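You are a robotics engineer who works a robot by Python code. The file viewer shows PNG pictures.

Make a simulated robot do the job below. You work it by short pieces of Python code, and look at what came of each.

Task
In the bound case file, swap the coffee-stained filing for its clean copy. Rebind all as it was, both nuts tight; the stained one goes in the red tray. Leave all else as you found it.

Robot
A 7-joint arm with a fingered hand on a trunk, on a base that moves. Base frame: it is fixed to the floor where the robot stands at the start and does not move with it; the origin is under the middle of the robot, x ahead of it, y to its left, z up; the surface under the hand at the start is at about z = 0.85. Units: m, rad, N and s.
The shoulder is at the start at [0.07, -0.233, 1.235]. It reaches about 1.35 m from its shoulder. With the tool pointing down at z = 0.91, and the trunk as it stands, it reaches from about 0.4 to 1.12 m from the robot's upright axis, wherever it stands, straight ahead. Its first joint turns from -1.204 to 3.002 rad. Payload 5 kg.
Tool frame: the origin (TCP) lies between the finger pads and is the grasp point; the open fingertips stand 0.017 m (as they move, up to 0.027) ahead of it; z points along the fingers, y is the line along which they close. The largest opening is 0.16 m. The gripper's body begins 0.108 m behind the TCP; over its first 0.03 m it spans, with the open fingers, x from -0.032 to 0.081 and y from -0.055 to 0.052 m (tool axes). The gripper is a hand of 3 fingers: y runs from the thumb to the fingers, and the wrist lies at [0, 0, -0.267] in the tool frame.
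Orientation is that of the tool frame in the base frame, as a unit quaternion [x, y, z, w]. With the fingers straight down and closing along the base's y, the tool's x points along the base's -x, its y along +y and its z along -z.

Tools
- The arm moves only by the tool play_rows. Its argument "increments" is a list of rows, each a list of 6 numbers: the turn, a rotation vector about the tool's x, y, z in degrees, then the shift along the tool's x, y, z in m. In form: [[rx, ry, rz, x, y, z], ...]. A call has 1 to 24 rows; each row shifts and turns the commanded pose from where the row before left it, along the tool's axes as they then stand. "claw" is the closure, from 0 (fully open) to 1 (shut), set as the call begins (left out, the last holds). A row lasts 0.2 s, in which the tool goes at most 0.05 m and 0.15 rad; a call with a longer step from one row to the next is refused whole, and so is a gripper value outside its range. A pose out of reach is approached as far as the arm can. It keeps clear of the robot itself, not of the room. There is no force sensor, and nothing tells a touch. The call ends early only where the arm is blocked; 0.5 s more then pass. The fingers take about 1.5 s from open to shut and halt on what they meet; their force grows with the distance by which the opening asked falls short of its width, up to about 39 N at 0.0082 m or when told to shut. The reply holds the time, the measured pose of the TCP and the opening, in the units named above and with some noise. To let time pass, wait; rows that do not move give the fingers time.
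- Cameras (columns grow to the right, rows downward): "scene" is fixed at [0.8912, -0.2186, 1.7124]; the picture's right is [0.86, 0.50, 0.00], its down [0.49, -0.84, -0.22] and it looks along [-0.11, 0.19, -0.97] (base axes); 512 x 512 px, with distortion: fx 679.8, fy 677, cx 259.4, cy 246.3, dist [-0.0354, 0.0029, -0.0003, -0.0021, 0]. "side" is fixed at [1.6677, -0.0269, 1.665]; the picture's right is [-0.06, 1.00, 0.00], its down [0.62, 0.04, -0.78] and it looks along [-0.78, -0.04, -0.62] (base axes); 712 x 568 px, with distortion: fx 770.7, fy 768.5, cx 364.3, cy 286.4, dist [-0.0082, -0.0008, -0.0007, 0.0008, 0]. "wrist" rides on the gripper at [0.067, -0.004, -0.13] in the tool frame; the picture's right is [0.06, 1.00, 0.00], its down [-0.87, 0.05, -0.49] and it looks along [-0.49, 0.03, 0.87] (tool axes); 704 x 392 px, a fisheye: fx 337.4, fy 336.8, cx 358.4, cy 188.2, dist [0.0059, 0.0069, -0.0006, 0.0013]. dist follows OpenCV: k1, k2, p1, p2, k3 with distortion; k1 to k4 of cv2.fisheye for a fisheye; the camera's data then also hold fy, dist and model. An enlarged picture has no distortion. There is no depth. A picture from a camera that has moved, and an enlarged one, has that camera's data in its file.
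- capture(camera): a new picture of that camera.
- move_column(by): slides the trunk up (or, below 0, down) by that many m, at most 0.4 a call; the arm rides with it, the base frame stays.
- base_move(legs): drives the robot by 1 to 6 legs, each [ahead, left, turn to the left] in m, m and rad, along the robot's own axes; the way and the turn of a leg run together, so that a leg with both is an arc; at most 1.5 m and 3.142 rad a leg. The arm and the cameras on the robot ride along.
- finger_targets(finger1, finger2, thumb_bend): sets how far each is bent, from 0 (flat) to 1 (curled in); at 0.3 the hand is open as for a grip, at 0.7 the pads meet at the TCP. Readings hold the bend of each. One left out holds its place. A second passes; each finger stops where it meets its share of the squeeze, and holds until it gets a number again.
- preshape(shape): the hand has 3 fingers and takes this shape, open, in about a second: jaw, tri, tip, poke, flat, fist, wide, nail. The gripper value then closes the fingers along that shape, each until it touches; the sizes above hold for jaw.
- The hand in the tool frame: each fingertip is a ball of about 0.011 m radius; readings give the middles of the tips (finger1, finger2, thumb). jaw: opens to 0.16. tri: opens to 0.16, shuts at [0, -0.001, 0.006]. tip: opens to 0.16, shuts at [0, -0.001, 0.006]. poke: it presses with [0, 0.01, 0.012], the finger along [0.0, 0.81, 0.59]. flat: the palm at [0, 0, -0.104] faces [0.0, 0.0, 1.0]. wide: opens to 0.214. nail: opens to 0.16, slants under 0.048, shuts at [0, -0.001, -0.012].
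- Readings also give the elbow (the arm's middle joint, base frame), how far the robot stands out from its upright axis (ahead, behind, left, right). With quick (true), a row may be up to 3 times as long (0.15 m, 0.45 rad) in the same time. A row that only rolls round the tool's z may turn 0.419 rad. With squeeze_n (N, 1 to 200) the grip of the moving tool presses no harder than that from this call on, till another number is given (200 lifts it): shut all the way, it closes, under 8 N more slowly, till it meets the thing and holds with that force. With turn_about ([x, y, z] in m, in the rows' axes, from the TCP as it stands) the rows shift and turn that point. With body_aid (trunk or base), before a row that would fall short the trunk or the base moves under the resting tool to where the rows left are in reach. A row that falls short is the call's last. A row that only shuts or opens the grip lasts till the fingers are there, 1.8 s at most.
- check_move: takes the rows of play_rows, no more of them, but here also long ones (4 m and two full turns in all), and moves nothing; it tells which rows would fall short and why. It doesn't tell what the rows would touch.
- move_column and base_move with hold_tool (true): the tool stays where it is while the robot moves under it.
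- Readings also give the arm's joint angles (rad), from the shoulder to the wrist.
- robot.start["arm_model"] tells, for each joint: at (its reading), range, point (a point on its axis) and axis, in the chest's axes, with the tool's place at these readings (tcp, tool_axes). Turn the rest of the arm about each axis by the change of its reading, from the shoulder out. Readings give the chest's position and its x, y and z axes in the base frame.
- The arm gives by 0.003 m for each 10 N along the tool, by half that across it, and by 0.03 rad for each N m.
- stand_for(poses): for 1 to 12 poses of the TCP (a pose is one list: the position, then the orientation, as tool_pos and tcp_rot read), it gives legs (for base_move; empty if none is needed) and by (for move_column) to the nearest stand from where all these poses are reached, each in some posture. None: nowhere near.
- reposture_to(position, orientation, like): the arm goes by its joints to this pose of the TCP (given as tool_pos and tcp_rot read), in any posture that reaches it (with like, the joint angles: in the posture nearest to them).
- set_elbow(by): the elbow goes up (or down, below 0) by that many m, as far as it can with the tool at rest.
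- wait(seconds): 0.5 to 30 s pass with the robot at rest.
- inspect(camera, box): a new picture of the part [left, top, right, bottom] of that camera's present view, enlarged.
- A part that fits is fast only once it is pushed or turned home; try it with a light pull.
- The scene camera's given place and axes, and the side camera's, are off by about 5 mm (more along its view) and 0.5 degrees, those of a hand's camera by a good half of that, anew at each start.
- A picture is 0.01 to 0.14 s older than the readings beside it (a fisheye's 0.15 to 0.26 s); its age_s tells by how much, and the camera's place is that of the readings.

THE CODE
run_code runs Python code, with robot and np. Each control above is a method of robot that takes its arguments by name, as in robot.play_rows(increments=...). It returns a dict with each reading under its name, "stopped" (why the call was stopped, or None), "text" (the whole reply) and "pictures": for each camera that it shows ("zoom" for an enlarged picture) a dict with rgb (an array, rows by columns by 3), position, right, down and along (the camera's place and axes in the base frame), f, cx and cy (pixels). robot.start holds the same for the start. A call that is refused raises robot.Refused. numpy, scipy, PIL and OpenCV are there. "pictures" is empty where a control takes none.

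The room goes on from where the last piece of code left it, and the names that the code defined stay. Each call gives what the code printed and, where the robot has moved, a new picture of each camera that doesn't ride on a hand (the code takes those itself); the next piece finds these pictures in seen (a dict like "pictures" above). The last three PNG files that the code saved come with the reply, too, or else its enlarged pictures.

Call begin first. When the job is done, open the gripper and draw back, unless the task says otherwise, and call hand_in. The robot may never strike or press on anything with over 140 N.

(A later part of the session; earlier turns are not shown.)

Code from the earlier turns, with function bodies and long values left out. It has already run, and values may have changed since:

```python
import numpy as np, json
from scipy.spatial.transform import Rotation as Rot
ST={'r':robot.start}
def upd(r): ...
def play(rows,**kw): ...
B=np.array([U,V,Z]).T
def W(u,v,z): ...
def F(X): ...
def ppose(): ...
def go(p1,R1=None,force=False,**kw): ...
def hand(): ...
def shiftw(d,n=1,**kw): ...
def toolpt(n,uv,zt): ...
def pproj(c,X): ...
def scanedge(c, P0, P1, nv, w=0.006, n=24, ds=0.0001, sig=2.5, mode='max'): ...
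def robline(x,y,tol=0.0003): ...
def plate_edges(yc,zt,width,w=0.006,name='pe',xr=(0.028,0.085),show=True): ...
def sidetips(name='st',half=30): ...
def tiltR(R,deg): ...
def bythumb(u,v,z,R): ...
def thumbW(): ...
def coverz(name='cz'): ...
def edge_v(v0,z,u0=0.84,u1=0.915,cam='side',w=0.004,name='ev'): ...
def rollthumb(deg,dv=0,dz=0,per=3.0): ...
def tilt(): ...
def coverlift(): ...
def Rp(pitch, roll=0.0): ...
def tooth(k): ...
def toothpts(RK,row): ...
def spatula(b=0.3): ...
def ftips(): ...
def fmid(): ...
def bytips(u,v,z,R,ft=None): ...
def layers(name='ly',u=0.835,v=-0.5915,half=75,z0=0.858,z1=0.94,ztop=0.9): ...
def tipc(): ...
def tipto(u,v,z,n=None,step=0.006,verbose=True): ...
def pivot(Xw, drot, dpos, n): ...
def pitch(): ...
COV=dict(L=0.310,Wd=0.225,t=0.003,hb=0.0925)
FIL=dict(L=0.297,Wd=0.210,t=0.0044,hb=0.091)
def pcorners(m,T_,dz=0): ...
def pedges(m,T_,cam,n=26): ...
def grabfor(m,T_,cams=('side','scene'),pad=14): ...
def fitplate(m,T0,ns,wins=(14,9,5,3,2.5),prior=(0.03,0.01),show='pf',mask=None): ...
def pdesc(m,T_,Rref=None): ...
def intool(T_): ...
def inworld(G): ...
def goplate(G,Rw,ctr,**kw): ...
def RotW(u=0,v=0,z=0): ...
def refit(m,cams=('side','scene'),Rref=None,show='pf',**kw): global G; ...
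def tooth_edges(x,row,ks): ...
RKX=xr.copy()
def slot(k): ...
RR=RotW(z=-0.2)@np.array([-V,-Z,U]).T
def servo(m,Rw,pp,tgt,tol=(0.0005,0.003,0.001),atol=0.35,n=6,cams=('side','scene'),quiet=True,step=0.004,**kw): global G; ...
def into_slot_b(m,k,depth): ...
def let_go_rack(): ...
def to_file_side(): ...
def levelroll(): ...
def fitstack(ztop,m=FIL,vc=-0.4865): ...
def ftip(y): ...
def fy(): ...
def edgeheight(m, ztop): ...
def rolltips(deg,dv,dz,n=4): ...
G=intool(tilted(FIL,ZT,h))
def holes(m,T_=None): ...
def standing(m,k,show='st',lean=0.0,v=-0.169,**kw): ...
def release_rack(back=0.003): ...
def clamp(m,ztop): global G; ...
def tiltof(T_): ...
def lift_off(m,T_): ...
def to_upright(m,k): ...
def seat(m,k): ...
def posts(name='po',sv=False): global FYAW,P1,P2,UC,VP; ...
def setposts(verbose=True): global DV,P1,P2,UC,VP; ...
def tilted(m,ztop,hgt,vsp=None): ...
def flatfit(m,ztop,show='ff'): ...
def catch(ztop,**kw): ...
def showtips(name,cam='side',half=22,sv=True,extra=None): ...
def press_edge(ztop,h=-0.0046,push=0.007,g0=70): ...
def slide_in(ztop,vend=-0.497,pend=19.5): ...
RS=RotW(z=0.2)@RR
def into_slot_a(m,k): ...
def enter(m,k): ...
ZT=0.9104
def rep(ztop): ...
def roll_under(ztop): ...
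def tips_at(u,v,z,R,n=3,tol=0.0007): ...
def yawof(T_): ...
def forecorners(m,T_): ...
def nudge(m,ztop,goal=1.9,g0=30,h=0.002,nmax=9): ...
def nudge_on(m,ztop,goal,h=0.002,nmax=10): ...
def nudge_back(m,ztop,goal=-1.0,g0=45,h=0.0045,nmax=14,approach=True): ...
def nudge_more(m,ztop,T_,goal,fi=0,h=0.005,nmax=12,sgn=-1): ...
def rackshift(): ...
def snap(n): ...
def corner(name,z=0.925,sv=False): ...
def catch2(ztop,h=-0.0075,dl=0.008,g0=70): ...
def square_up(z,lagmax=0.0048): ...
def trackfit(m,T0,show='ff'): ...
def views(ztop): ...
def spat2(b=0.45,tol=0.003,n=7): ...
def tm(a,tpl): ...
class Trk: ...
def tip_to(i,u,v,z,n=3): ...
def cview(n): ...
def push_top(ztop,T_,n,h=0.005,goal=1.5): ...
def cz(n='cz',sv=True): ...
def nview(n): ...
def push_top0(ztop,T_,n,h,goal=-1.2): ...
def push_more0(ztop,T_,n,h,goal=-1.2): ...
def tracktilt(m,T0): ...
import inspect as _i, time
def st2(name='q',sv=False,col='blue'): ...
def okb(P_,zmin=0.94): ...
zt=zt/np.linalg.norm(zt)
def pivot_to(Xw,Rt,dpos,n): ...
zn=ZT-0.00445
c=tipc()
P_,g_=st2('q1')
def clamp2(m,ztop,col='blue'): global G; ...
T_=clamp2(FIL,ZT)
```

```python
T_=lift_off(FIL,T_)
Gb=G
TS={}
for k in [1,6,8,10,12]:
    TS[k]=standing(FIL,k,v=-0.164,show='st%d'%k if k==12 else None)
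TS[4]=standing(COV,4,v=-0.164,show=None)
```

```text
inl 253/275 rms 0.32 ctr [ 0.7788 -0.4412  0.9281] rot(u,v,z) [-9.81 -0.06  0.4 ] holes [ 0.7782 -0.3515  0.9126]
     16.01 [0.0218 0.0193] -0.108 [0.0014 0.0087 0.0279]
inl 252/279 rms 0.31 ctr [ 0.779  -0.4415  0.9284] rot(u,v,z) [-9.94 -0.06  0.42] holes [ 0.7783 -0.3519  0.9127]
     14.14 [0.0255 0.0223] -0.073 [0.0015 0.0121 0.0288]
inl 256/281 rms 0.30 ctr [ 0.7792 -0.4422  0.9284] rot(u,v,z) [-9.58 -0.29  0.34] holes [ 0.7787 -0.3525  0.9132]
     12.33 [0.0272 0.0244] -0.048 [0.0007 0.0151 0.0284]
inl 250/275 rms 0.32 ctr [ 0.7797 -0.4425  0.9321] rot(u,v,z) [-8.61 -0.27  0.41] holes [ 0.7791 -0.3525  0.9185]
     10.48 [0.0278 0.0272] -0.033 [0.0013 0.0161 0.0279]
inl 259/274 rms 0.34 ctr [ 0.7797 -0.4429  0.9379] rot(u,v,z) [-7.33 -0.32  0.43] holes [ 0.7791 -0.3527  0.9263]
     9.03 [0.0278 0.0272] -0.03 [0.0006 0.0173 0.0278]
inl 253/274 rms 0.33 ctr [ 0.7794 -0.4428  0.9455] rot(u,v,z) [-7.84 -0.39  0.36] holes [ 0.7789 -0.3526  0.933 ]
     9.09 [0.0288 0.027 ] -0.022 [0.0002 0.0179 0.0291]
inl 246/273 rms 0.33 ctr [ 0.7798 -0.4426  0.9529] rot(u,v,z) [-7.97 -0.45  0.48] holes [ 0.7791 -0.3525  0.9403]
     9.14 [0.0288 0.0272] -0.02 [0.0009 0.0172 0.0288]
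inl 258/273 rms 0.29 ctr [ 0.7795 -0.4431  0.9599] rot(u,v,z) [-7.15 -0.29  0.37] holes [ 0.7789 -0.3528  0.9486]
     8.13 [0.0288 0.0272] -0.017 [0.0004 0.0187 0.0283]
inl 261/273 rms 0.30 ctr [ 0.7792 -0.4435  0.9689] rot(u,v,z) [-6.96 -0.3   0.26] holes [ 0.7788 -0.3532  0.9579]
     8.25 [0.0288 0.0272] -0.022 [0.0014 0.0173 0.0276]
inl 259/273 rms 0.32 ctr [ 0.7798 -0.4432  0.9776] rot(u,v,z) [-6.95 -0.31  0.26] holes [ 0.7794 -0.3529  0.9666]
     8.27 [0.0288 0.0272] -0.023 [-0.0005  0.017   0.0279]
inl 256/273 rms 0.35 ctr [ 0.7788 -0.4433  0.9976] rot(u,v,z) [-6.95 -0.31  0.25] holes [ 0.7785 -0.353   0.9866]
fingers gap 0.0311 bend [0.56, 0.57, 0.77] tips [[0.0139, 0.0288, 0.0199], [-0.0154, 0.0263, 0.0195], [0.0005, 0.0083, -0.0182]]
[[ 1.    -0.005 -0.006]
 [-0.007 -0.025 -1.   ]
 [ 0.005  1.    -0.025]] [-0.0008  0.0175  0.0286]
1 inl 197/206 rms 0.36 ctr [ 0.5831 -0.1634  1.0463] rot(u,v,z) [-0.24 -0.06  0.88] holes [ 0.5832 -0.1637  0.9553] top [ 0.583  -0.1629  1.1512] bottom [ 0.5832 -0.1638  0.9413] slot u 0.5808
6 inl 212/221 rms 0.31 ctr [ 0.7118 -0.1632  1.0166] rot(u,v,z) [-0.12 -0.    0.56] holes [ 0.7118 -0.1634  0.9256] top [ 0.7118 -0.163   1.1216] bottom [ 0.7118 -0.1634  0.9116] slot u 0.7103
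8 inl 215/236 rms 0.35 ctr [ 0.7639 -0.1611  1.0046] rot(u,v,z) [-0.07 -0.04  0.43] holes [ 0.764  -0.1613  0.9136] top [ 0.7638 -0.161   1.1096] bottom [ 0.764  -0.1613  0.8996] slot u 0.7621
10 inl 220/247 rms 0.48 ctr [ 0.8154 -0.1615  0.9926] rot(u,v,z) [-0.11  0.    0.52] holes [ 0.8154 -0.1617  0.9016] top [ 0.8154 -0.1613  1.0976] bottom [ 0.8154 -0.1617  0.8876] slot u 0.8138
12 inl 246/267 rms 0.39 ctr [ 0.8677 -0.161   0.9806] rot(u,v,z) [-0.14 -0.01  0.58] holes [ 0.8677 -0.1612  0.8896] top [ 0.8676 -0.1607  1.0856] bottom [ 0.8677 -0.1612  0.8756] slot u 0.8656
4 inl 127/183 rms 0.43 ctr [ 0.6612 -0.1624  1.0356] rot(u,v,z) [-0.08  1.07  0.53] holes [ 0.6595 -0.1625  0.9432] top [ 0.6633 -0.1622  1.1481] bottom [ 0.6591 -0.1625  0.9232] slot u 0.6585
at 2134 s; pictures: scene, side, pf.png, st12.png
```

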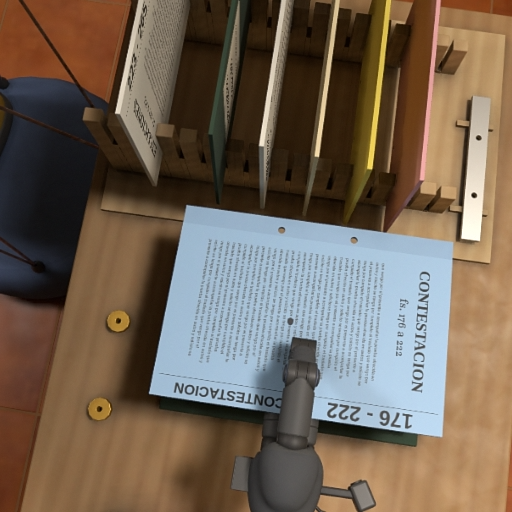

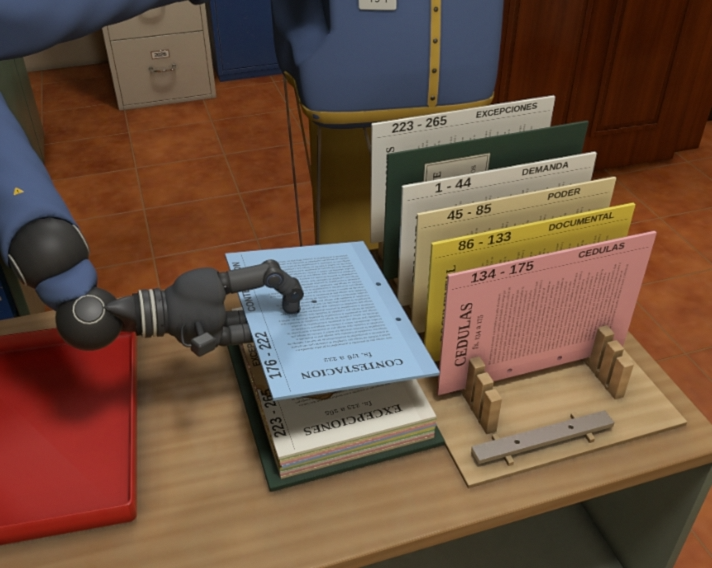

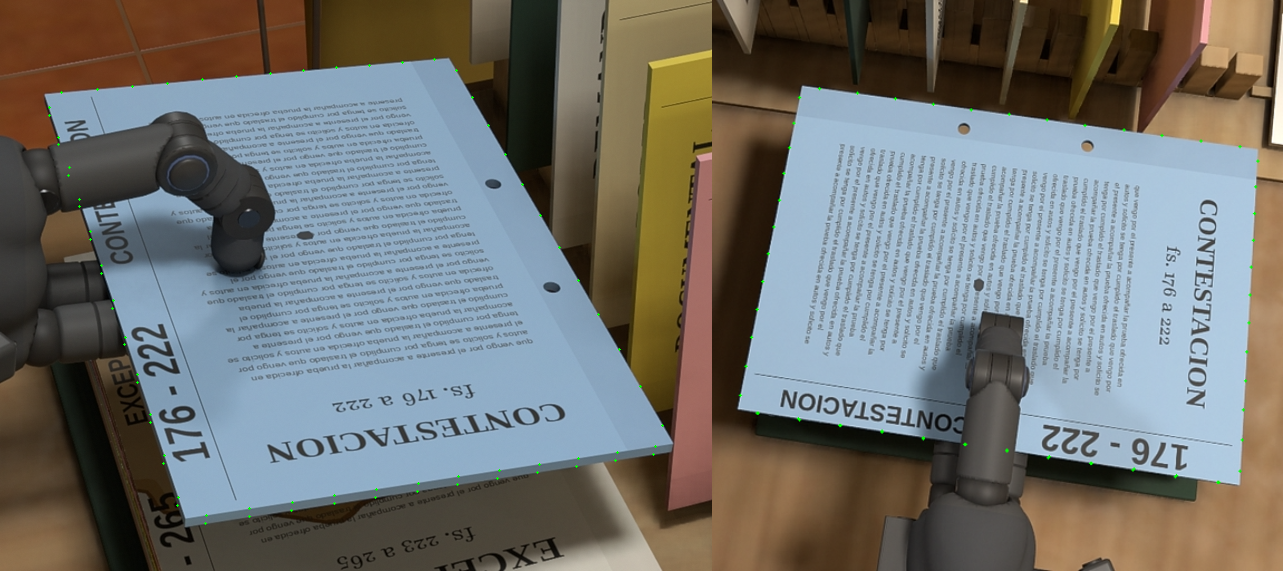

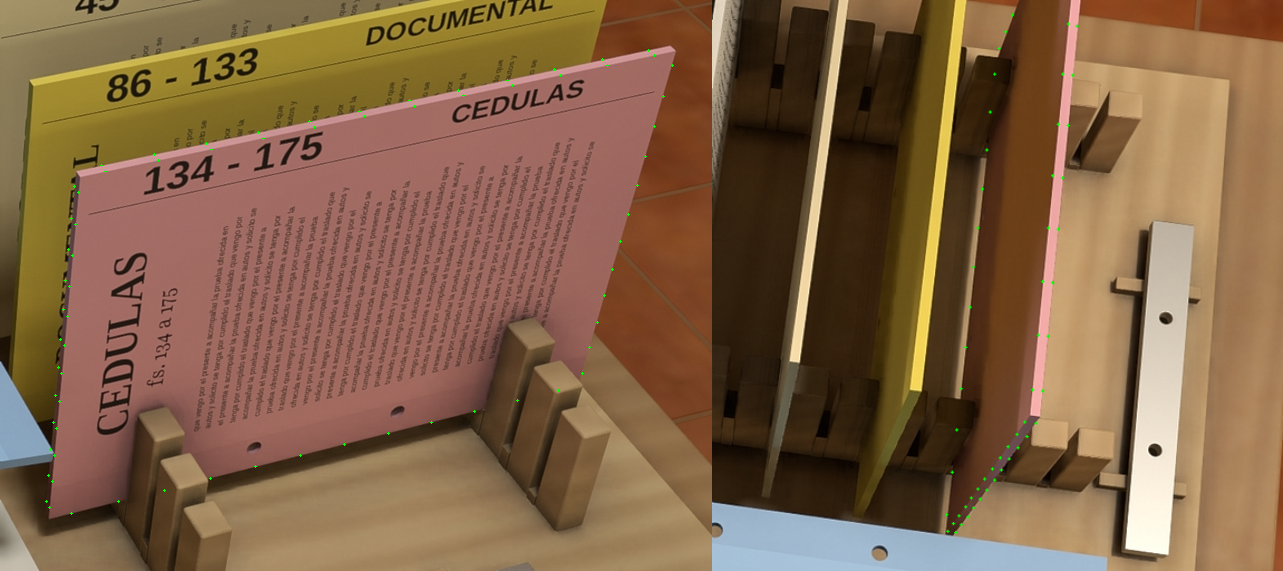

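```python
G=Gb
RR0,RS0=RR.copy(),RS.copy()
print(np.degrees(F(Rot.from_matrix(RS@RR.T).as_rotvec())),np.round(B.T@RR,4))
RR=RotW(z=0.52)@RR0;RS=RotW(z=0.52)@RS0;VR=-0.162
def to_upright(m,k):
    goplate(G,RotW(u=-7)@B,(0.7745,-0.50,1.06),step=0.02,verbose=False)
    goplate(G,RotW(u=-50)@B,(0.7745,-0.50,1.12),step=0.02,astep=0.09,verbose=False)
    goplate(G,RotW(u=-90)@B,(0.7745,-0.50,1.135),step=0.02,astep=0.09,verbose=False)
    s=slot(k)
    goplate(G,RR,(s['u']+0.004,-0.50,1.135),step=0.02,astep=0.1,verbose=False);hand()
    goplate(G,RR,(s['u']+0.004,VR,1.135),step=0.025,verbose=False)
    goplate(G,RR,(s['u']+0.004,VR,s['znear']+0.014+m['Wd']/2),step=0.02);hand()
def into_slot_a(m,k):
    s=slot(k);pp=[0,m['Wd']/2,-m['t']/2]
    servo(m,RS,pp,(s['u']+0.004,VR,s['zfar']+0.003),tol=(0.0015,0.003,0.0012))
    T_,ok=servo(m,RS,pp,(s['u']+0.0003,VR,s['zfar']+0.003),tol=(0.001,0.004,0.0014),atol=0.5,n=4)
    u=F(T_[1]+T_[0]@np.array(pp))[0]
    shiftw([(s['u']-0.0008-u)-0.002,0,0],3);T_=refit(m,Rref=RS,wins=(8,5,3,2.5));print('  mouth',F(T_[1]+T_[0]@np.array(pp)),s)
    return T_
to_upright(FIL,14);T_=refit(FIL,Rref=RR)
```

```text
[0.  0.  0.2] [[-0.0035  0.      1.    ]
 [-1.      0.     -0.0035]
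 [ 0.     -1.      0.    ]]
fingers gap 0.0316 bend [0.56, 0.57, 0.77] tips [[0.0152, 0.0283, 0.0202], [-0.0149, 0.0269, 0.0191], [-0.0001, 0.0067, -0.0181]]
t 2152.3 at [ 0.9412 -0.1644  1.0758] err [-1.5  1.7 -0.3] deg [ 0.06 -0.13  0.29] q [2.079, 0.077, -2.11, 1.422, -1.173, 0.588, -0.419] gap 0.0311
fingers gap 0.0311 bend [0.56, 0.57, 0.77] tips [[0.0153, 0.0283, 0.0193], [-0.0149, 0.0269, 0.0191], [-0.0004, 0.0069, -0.0186]]
inl 237/245 rms 0.36 ctr [ 0.9221 -0.1668  1.047 ] rot(u,v,z) [-0.35 -0.5   0.  ] holes [ 0.9229 -0.1673  0.956 ]
at 2152 s; pictures: scene, side, pf.png
```

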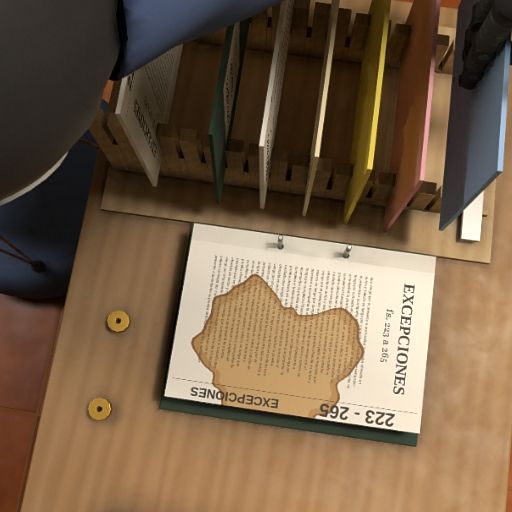

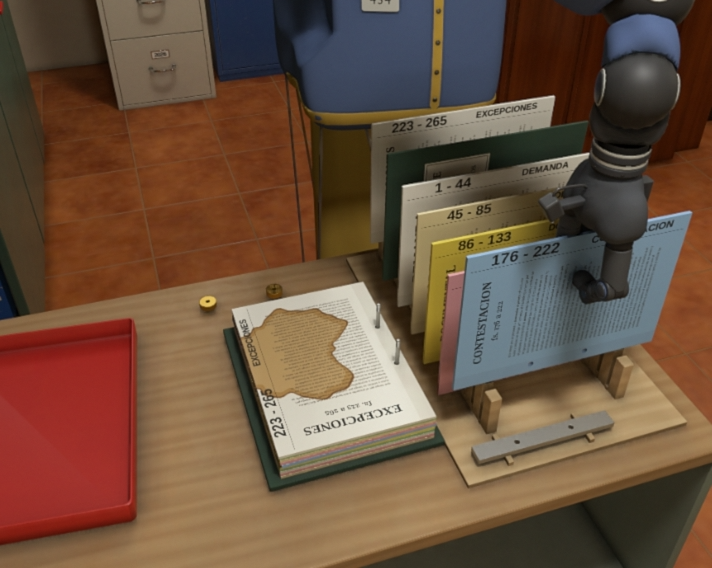

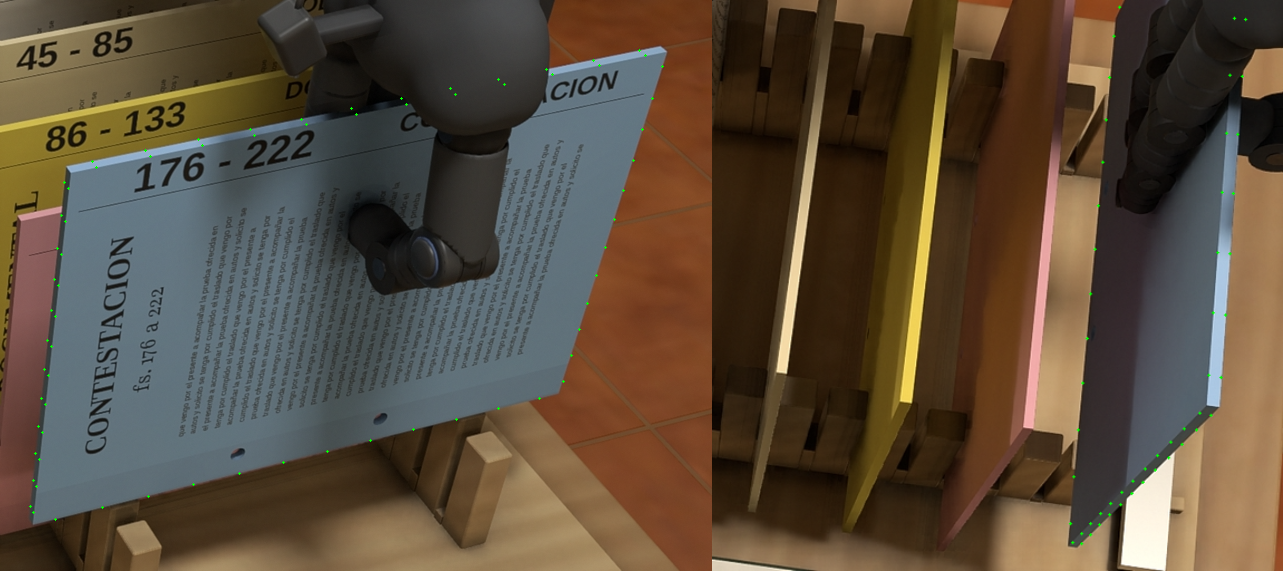

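```python
ok=enter(FIL,14)
if ok:
    T_=seat(FIL,14)
```

```text
servo 2 inl 240/246 rms 0.34 at [ 0.9208 -0.1625  0.9257] err [ 0.6  0.5 -0.4] rot [ 0.05  0.02 -0.12]
 servo 1 inl 237/246 rms 0.35 at [ 0.918  -0.1624  0.9256] err [-0.3  0.4 -0.3] rot [ 0.05  0.02 -0.12]
inl 235/246 rms 0.34 ctr [ 0.9177 -0.1626  1.0309] rot(u,v,z) [-0.12 -0.68 -0.11] holes [ 0.9188 -0.1627  0.9399]
  mouth [ 0.9168 -0.1628  0.9259] {'u': np.float64(0.9174198101317116), 'zfar': np.float64(0.9223086760186986), 'znear': np.float64(0.9283693955583128), 'zb': np.float64(0.8628106459850161)}
inl 237/245 rms 0.33 ctr [ 0.9184 -0.1632  1.022 ] rot(u,v,z) [-0.06 -0.29  0.09] holes [ 0.9189 -0.1633  0.9311]
  bottom z [ 0.919  -0.1633  0.9171] slot [0.9174 0.9223 0.8628] tool moved [ 0.0002 -0.0011 -0.0088] slip [-0.5 -0.7  0.1]
entered True
inl 232/245 rms 0.36 ctr [ 0.9191 -0.1623  0.9933] rot(u,v,z) [-0.09  0.01  0.14] holes [ 0.9191 -0.1624  0.9023]
  bottom z [ 0.9191 -0.1625  0.8883] slot [0.9174 0.9223 0.8628] tool moved [-0.0003 -0.0004 -0.0235] slip [ 0.1  1.7 -0.6]
inl 223/246 rms 0.33 ctr [ 0.9187 -0.1629  0.9686] rot(u,v,z) [-0.16 -0.17  0.09] holes [ 0.919  -0.1632  0.8776]
  bottom z [ 0.919  -0.1632  0.8636] slot [0.9174 0.9223 0.8628] tool moved [-0.0016  0.0002 -0.0253] slip [ 0.8 -1.2 -0.6]
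[-0.008 -0.037 -0.999] [0.0019 0.0188 0.0292] tool [ 0.9385 -0.1609  0.9971]
at 2165 s; pictures: scene, side, pf.png
```

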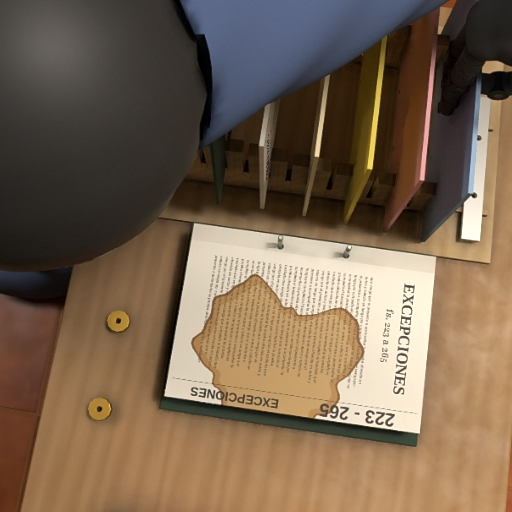

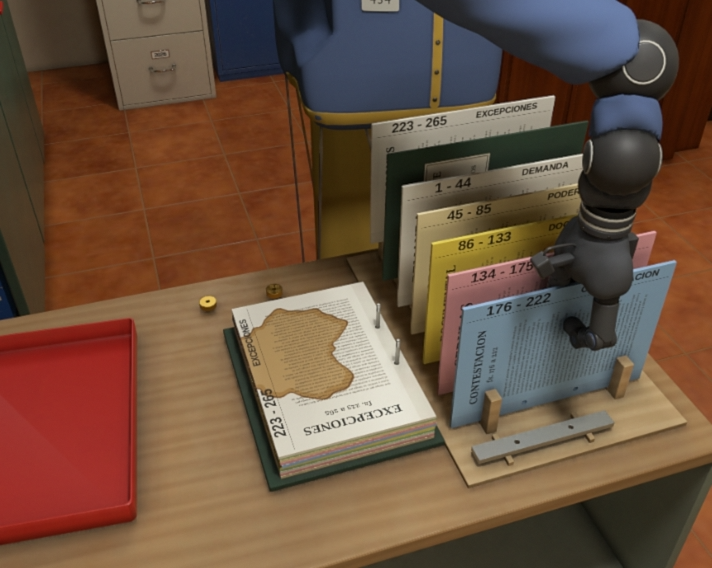

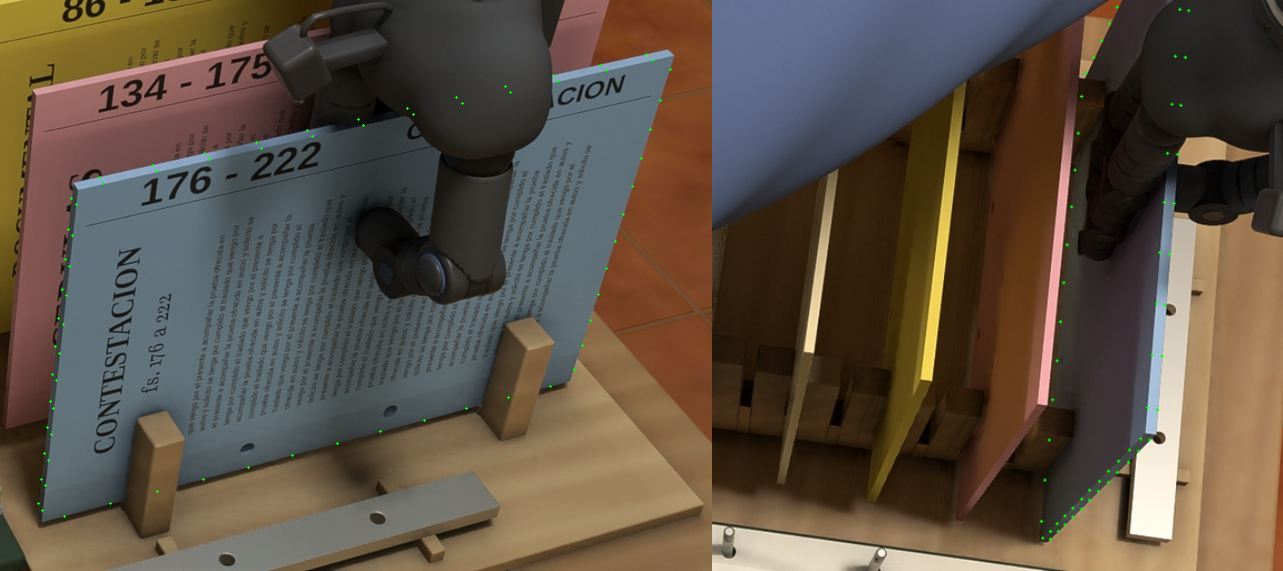

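```python
GB5=G
release_rack()
T_=standing(FIL,14,v=VR)
to_file_side()
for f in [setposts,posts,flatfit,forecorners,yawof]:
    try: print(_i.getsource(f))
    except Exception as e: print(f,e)
setposts()
ZT=0.906
```

```text
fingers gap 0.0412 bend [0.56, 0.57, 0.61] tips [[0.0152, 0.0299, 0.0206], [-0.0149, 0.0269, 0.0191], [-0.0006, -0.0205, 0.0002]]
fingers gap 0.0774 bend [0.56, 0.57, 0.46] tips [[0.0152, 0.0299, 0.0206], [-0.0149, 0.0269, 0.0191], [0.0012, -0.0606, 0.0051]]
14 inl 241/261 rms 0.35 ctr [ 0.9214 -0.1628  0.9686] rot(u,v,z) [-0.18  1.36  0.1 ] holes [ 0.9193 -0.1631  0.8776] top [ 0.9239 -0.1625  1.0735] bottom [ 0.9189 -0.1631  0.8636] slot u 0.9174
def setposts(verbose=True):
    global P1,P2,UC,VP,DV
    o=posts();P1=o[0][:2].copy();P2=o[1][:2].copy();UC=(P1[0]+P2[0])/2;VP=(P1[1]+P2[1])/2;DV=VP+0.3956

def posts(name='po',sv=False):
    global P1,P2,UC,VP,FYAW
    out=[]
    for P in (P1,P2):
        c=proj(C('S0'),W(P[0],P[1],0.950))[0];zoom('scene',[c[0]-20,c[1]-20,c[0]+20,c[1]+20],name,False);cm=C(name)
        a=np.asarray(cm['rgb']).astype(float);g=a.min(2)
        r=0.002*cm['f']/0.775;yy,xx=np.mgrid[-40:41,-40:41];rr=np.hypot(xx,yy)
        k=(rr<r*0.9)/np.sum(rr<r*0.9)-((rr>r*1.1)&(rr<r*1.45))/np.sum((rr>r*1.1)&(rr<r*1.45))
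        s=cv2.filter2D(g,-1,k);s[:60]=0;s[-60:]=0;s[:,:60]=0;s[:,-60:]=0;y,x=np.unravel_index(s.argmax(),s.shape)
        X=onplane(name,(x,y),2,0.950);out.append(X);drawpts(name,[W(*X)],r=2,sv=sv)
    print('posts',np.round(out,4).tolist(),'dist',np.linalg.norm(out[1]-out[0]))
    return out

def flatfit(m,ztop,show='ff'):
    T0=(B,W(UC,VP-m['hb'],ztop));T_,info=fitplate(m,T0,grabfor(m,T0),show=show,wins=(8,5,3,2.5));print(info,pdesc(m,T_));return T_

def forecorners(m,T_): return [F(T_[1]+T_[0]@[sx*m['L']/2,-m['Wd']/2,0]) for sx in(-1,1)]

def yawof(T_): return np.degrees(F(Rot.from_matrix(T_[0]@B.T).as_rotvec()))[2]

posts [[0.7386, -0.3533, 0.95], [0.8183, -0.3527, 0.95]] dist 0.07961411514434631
at 2181 s; pictures: scene, side, st.png
```

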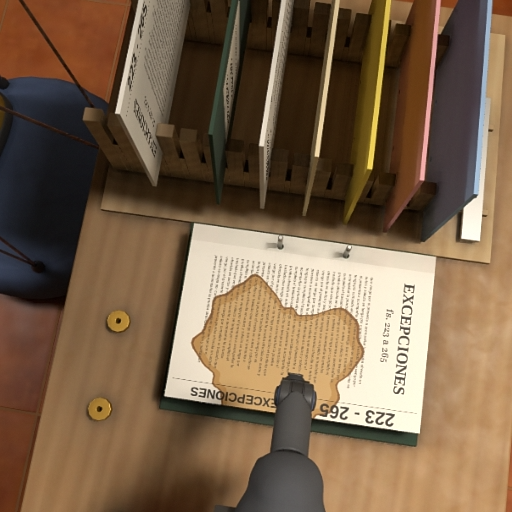

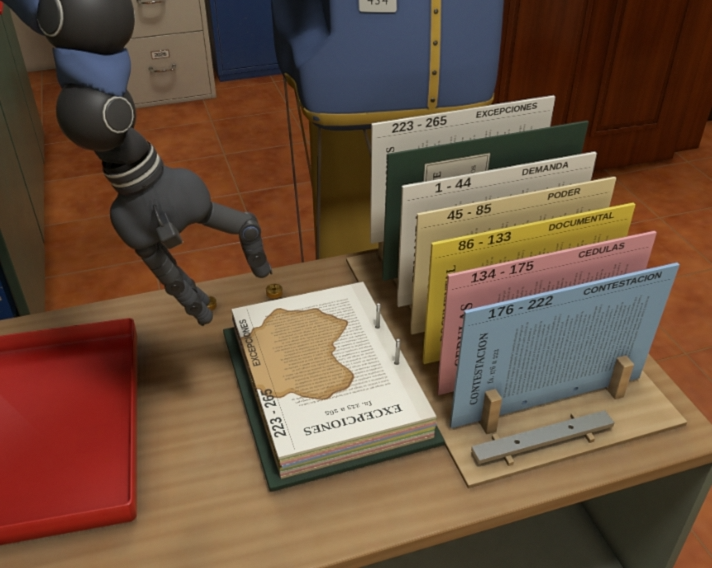

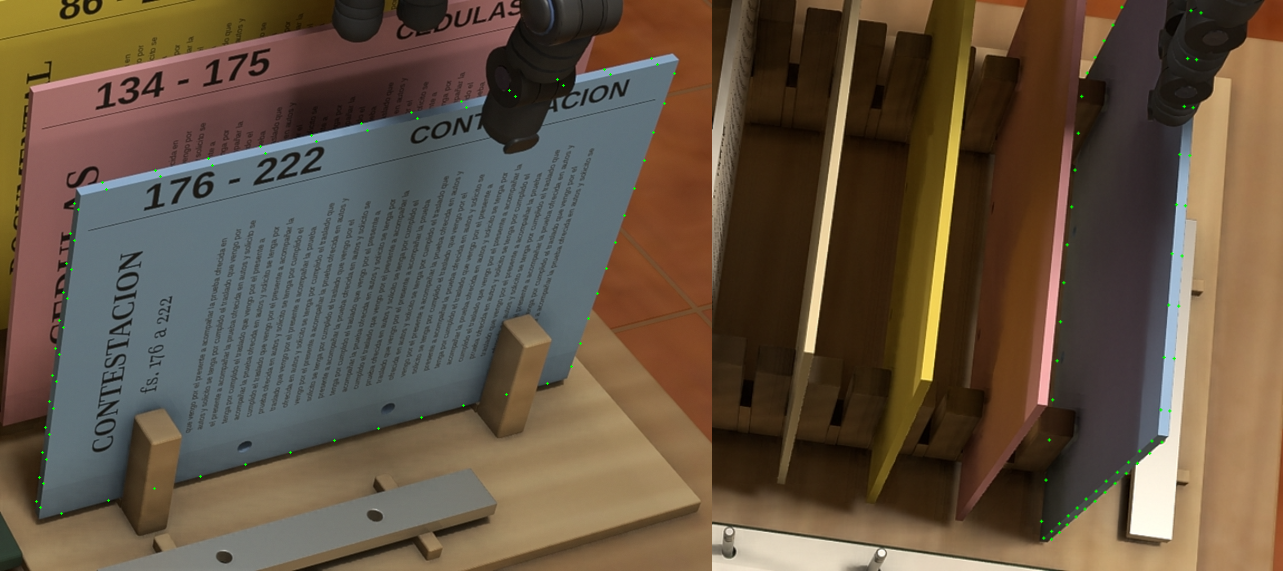

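```python
play([[0]*6],squeeze_n=200)
spat2(0.45,tol=0.0015,n=9)
T6=flatfit(FIL,ZT);print(forecorners(FIL,T6))
VE=np.mean([c[1] for c in forecorners(FIL,T6)])
go(bytips(UC,VE-0.035,0.97,Rp(35),fmid()),Rp(35),verbose=False)
tips_at(UC,VE-0.025,0.93,Rp(13))
tips_at(UC,VE-0.019,0.9105,Rp(13));print(np.round(ftips(),4),pitch())
showtips('a1','side',half=25,extra=[W(UC+0.015+0.0055,tipc()[1]+0.0117,tipc()[2]-0.0061)]);showtips('a2','wrist');showtips('a3','scene',half=30)
```

```text
fingers [0.0127 0.0177]
  fingers [0.0178 0.0192]
inl 251/256 rms 0.32 ctr [ 0.7797 -0.4444  0.9061] rot(u,v,z) [-0.07 -0.06  0.37] holes [ 0.7791 -0.3534  0.906 ]
[array([ 0.6318, -0.5503,  0.9061]), array([ 0.9288, -0.5484,  0.9064])]
[[ 0.7932 -0.5678  0.9113]
 [ 0.7633 -0.5679  0.9111]
 [ 0.7781 -0.5634  0.9925]] 12.97
at 2195 s; pictures: scene, side, a1.png, a2.png, a3.png
```

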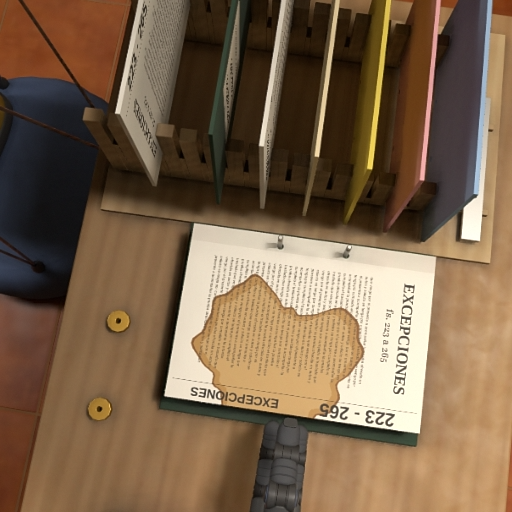

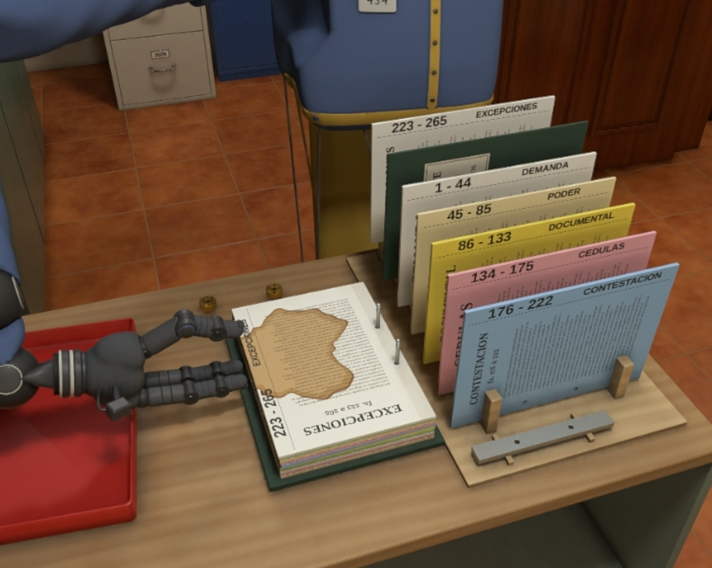

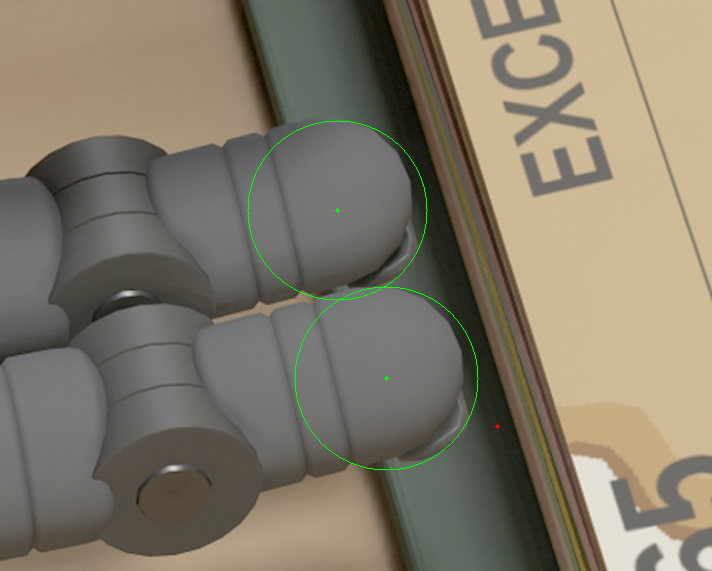

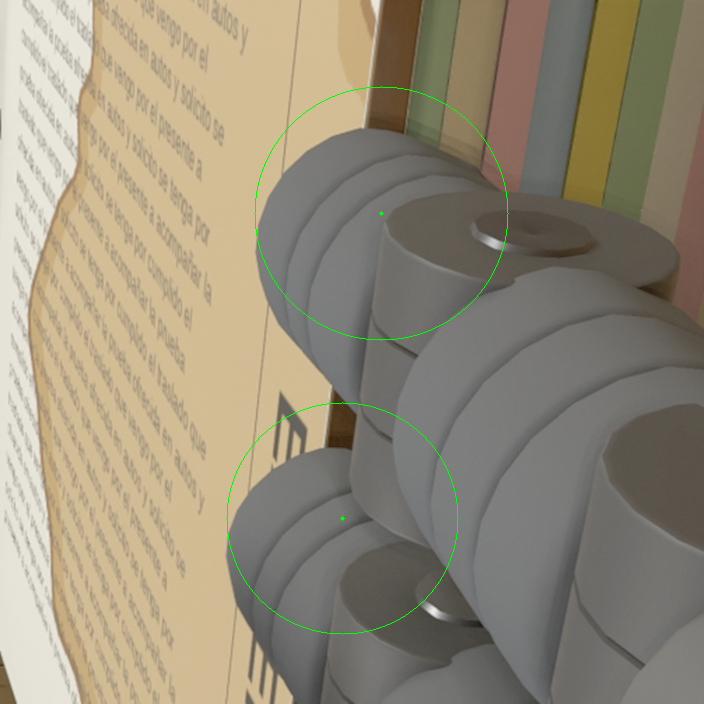

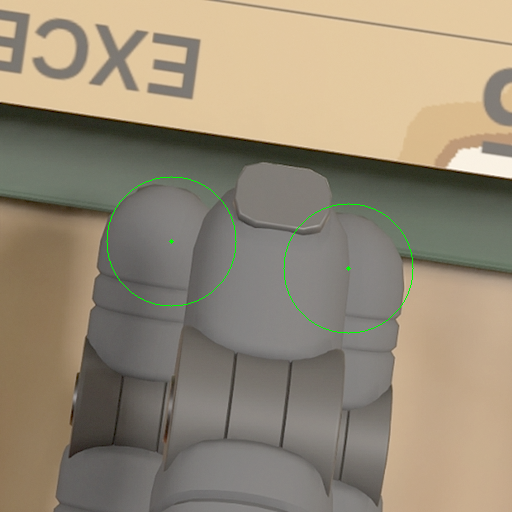

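```python
c=tipc();pivot_to(c,Rp(8),(0,0,0),4)
tips_at(UC+0.001,VE-0.016,0.9096,Rp(8));print(np.round(ftips(),4),pitch(),fy())
showtips('a1','side',half=22);showtips('a3','scene',half=30)
for i in range(3):
    c=tipc();shiftw([0,0.0018,float(np.clip(0.4*(0.9096-c[2]),-0.0005,0.0005))],2);print(tipc(),fy())
showtips('a2','side',half=22)
```

```text
[[ 0.7943 -0.5649  0.9092]
 [ 0.7644 -0.5649  0.9089]
 [ 0.7791 -0.5677  0.9904]] 7.88 [0.0178 0.018 ]
[ 0.7801 -0.562   0.9085] [0.0178 0.018 ]
[ 0.7799 -0.5609  0.9086] [0.0178 0.018 ]
[ 0.7796 -0.5593  0.9096] [0.0178 0.018 ]
at 2202 s; pictures: scene, side, a1.png, a3.png, a2.png
```

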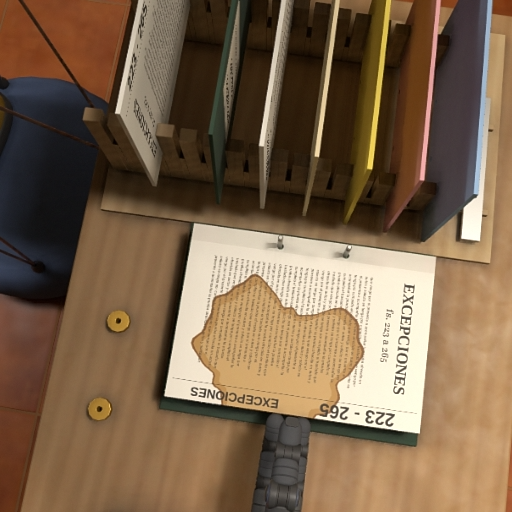

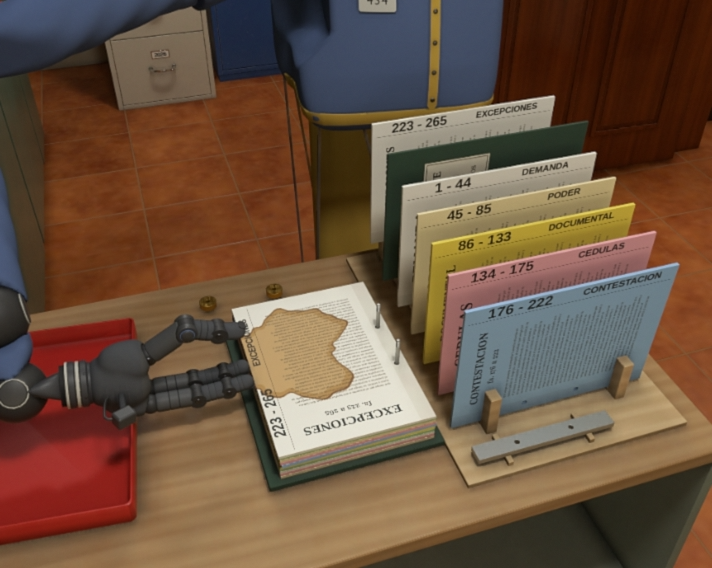

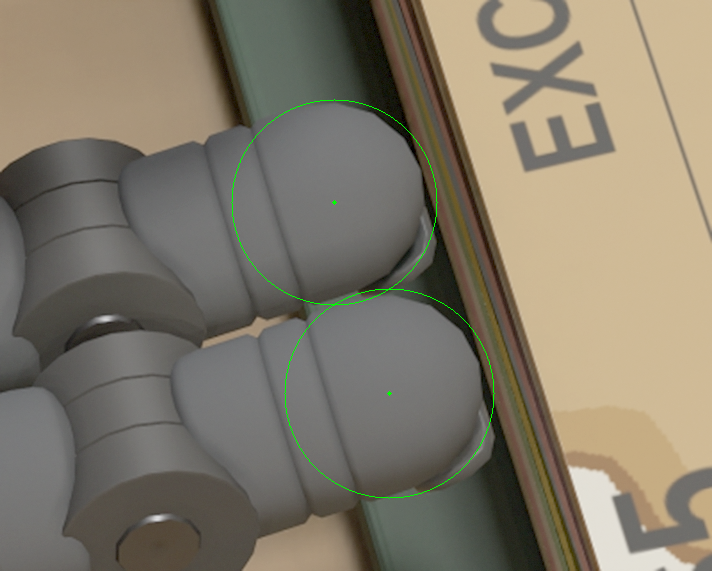

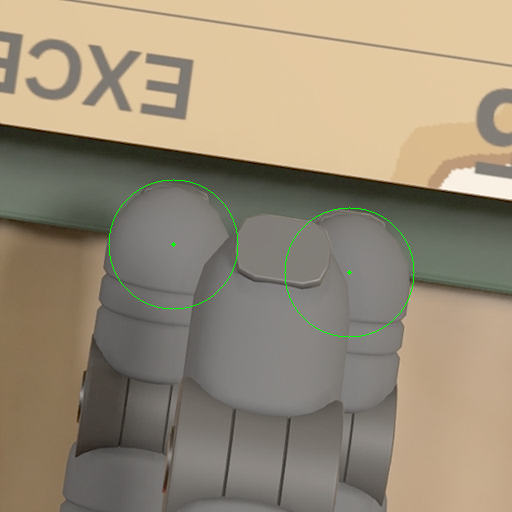

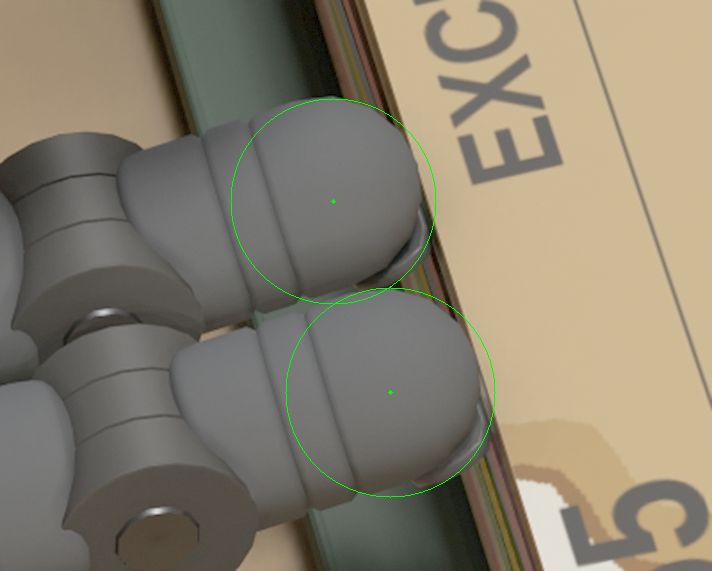

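```python
tk=Trk(ZT)
for i in range(4):
    shiftw([0,0.0014,0],2);tk('push')
showtips('a1','side',half=22);showtips('a3','scene',half=30)
for i in range(3):
    upd(robot.move_column(by=0.0015));tk('lift')
P_,g_=st2('q1',True,col='white')
```

```text
push true finger dv,dz [ 1.6 -0.6] sheet [1.1 0.3] q 0.98 1.00 | reported [0.8 1.2 0.3] defl -0.6 pitch 7.81
push true finger dv,dz [2.1 0.3] sheet [1.5 0.8] q 0.97 1.00 | reported [-2.4  1.8  0.8] defl -0.6 pitch 7.91
push true finger dv,dz [ 2.6 -0. ] sheet [ 2. -0.] q 0.97 1.00 | reported [1.1 2.  1.2] defl -0.6 pitch 8.11
push true finger dv,dz [2.6 0.1] sheet [ 2. -0.] q 0.97 1.00 | reported [0.5 1.8 0.7] defl 0.0 pitch 8.26
lift true finger dv,dz [2.6 1.1] sheet [1.8 0.4] q 0.96 1.00 | reported [-1.2  1.9  0.9] defl 0.8 pitch 8.31
lift true finger dv,dz [2.6 1.7] sheet [2.  0.2] q 0.96 1.00 | reported [-0.2  3.1  0.9] defl 1.4 pitch 8.37
lift true finger dv,dz [2.5 3.4] sheet [1.8 1.8] q 0.96 1.00 | reported [-0.3  3.   3.2] defl 1.4 pitch 8.43
  corner v,z [-0.5458  0.906 ] green 12528 tips [ 0.7793 -0.5563  0.9128] fy [0.0186 0.02  ] pitch 8.43
at 2209 s; pictures: scene, side, a1.png, a3.png, q1.png
```

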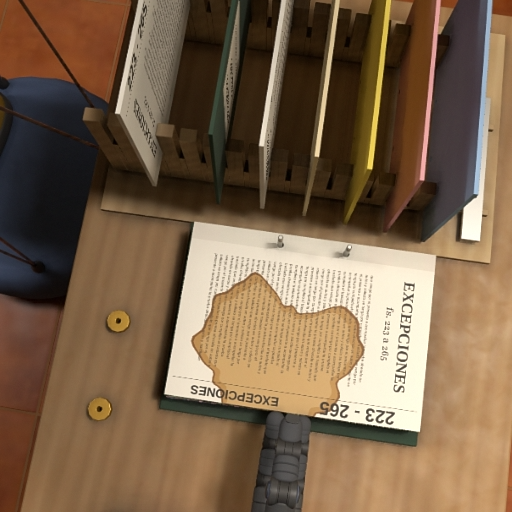

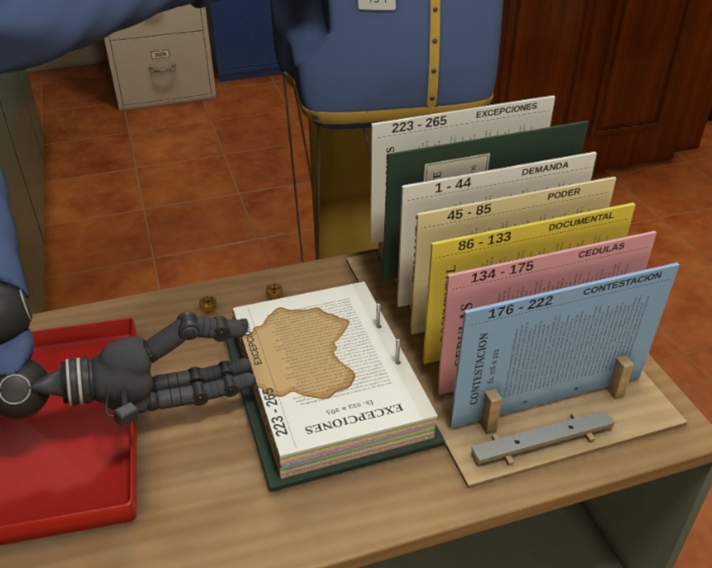

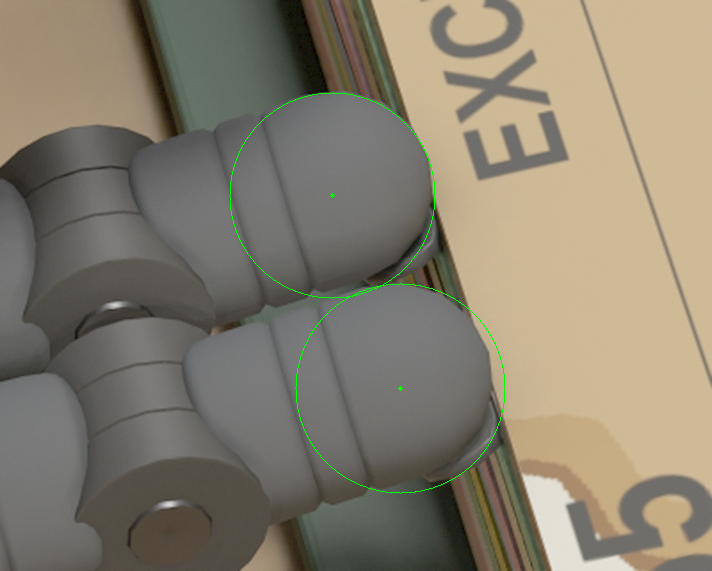

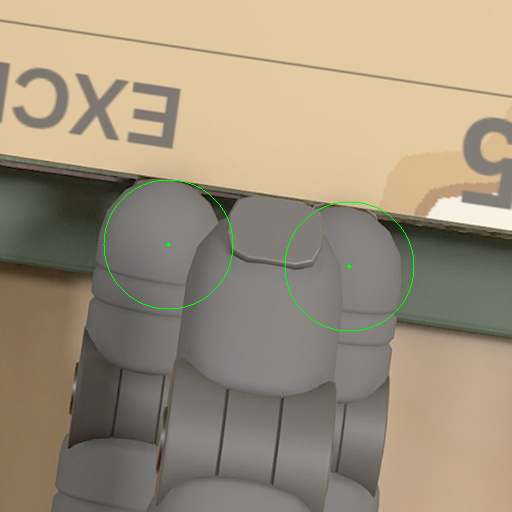

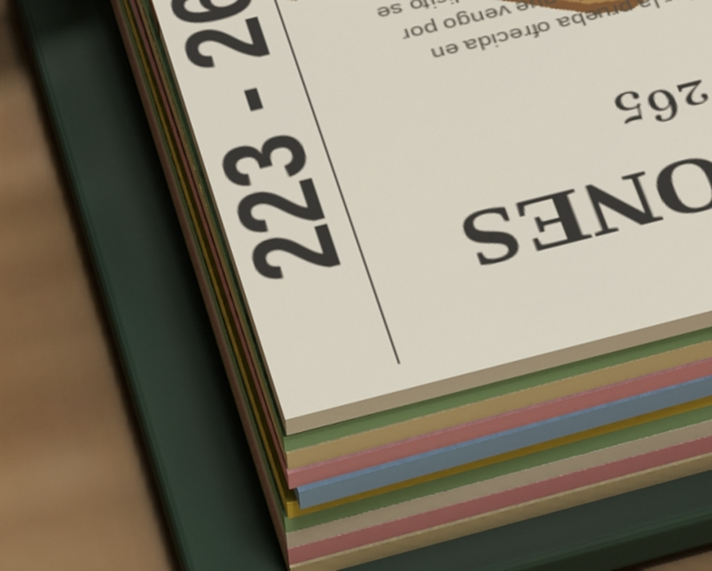

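```python
for i in range(4):
    upd(robot.move_column(by=0.0015));f_,s_=tk('lift')
    if f_[1]-s_[1]>4.5:break
P_,g_=st2('q1',True,col='white')
showtips('a1','side',half=22)
```

```text
lift true finger dv,dz [2.3 5. ] sheet [1.8 3.2] q 0.96 0.99 | reported [-0.4  1.7  3.5] defl 1.4 pitch 8.37
lift true finger dv,dz [2.2 6.8] sheet [1.7 4.5] q 0.96 0.99 | reported [-0.1  1.5  4.7] defl 1.4 pitch 8.41
lift true finger dv,dz [2.1 8.9] sheet [1.6 6.7] q 0.97 0.99 | reported [-1.1  2.2  7.2] defl 1.4 pitch 8.43
lift true finger dv,dz [ 2.  10.7] sheet [1.6 8.3] q 0.96 0.99 | reported [-0.3  2.9  8. ] defl 1.4 pitch 8.48
  corner v,z [-0.5458  0.9119] green 15754 tips [ 0.7793 -0.5564  0.9176] fy [0.0186 0.02  ] pitch 8.48
at 2211 s; pictures: scene, side, q1.png, a1.png
```

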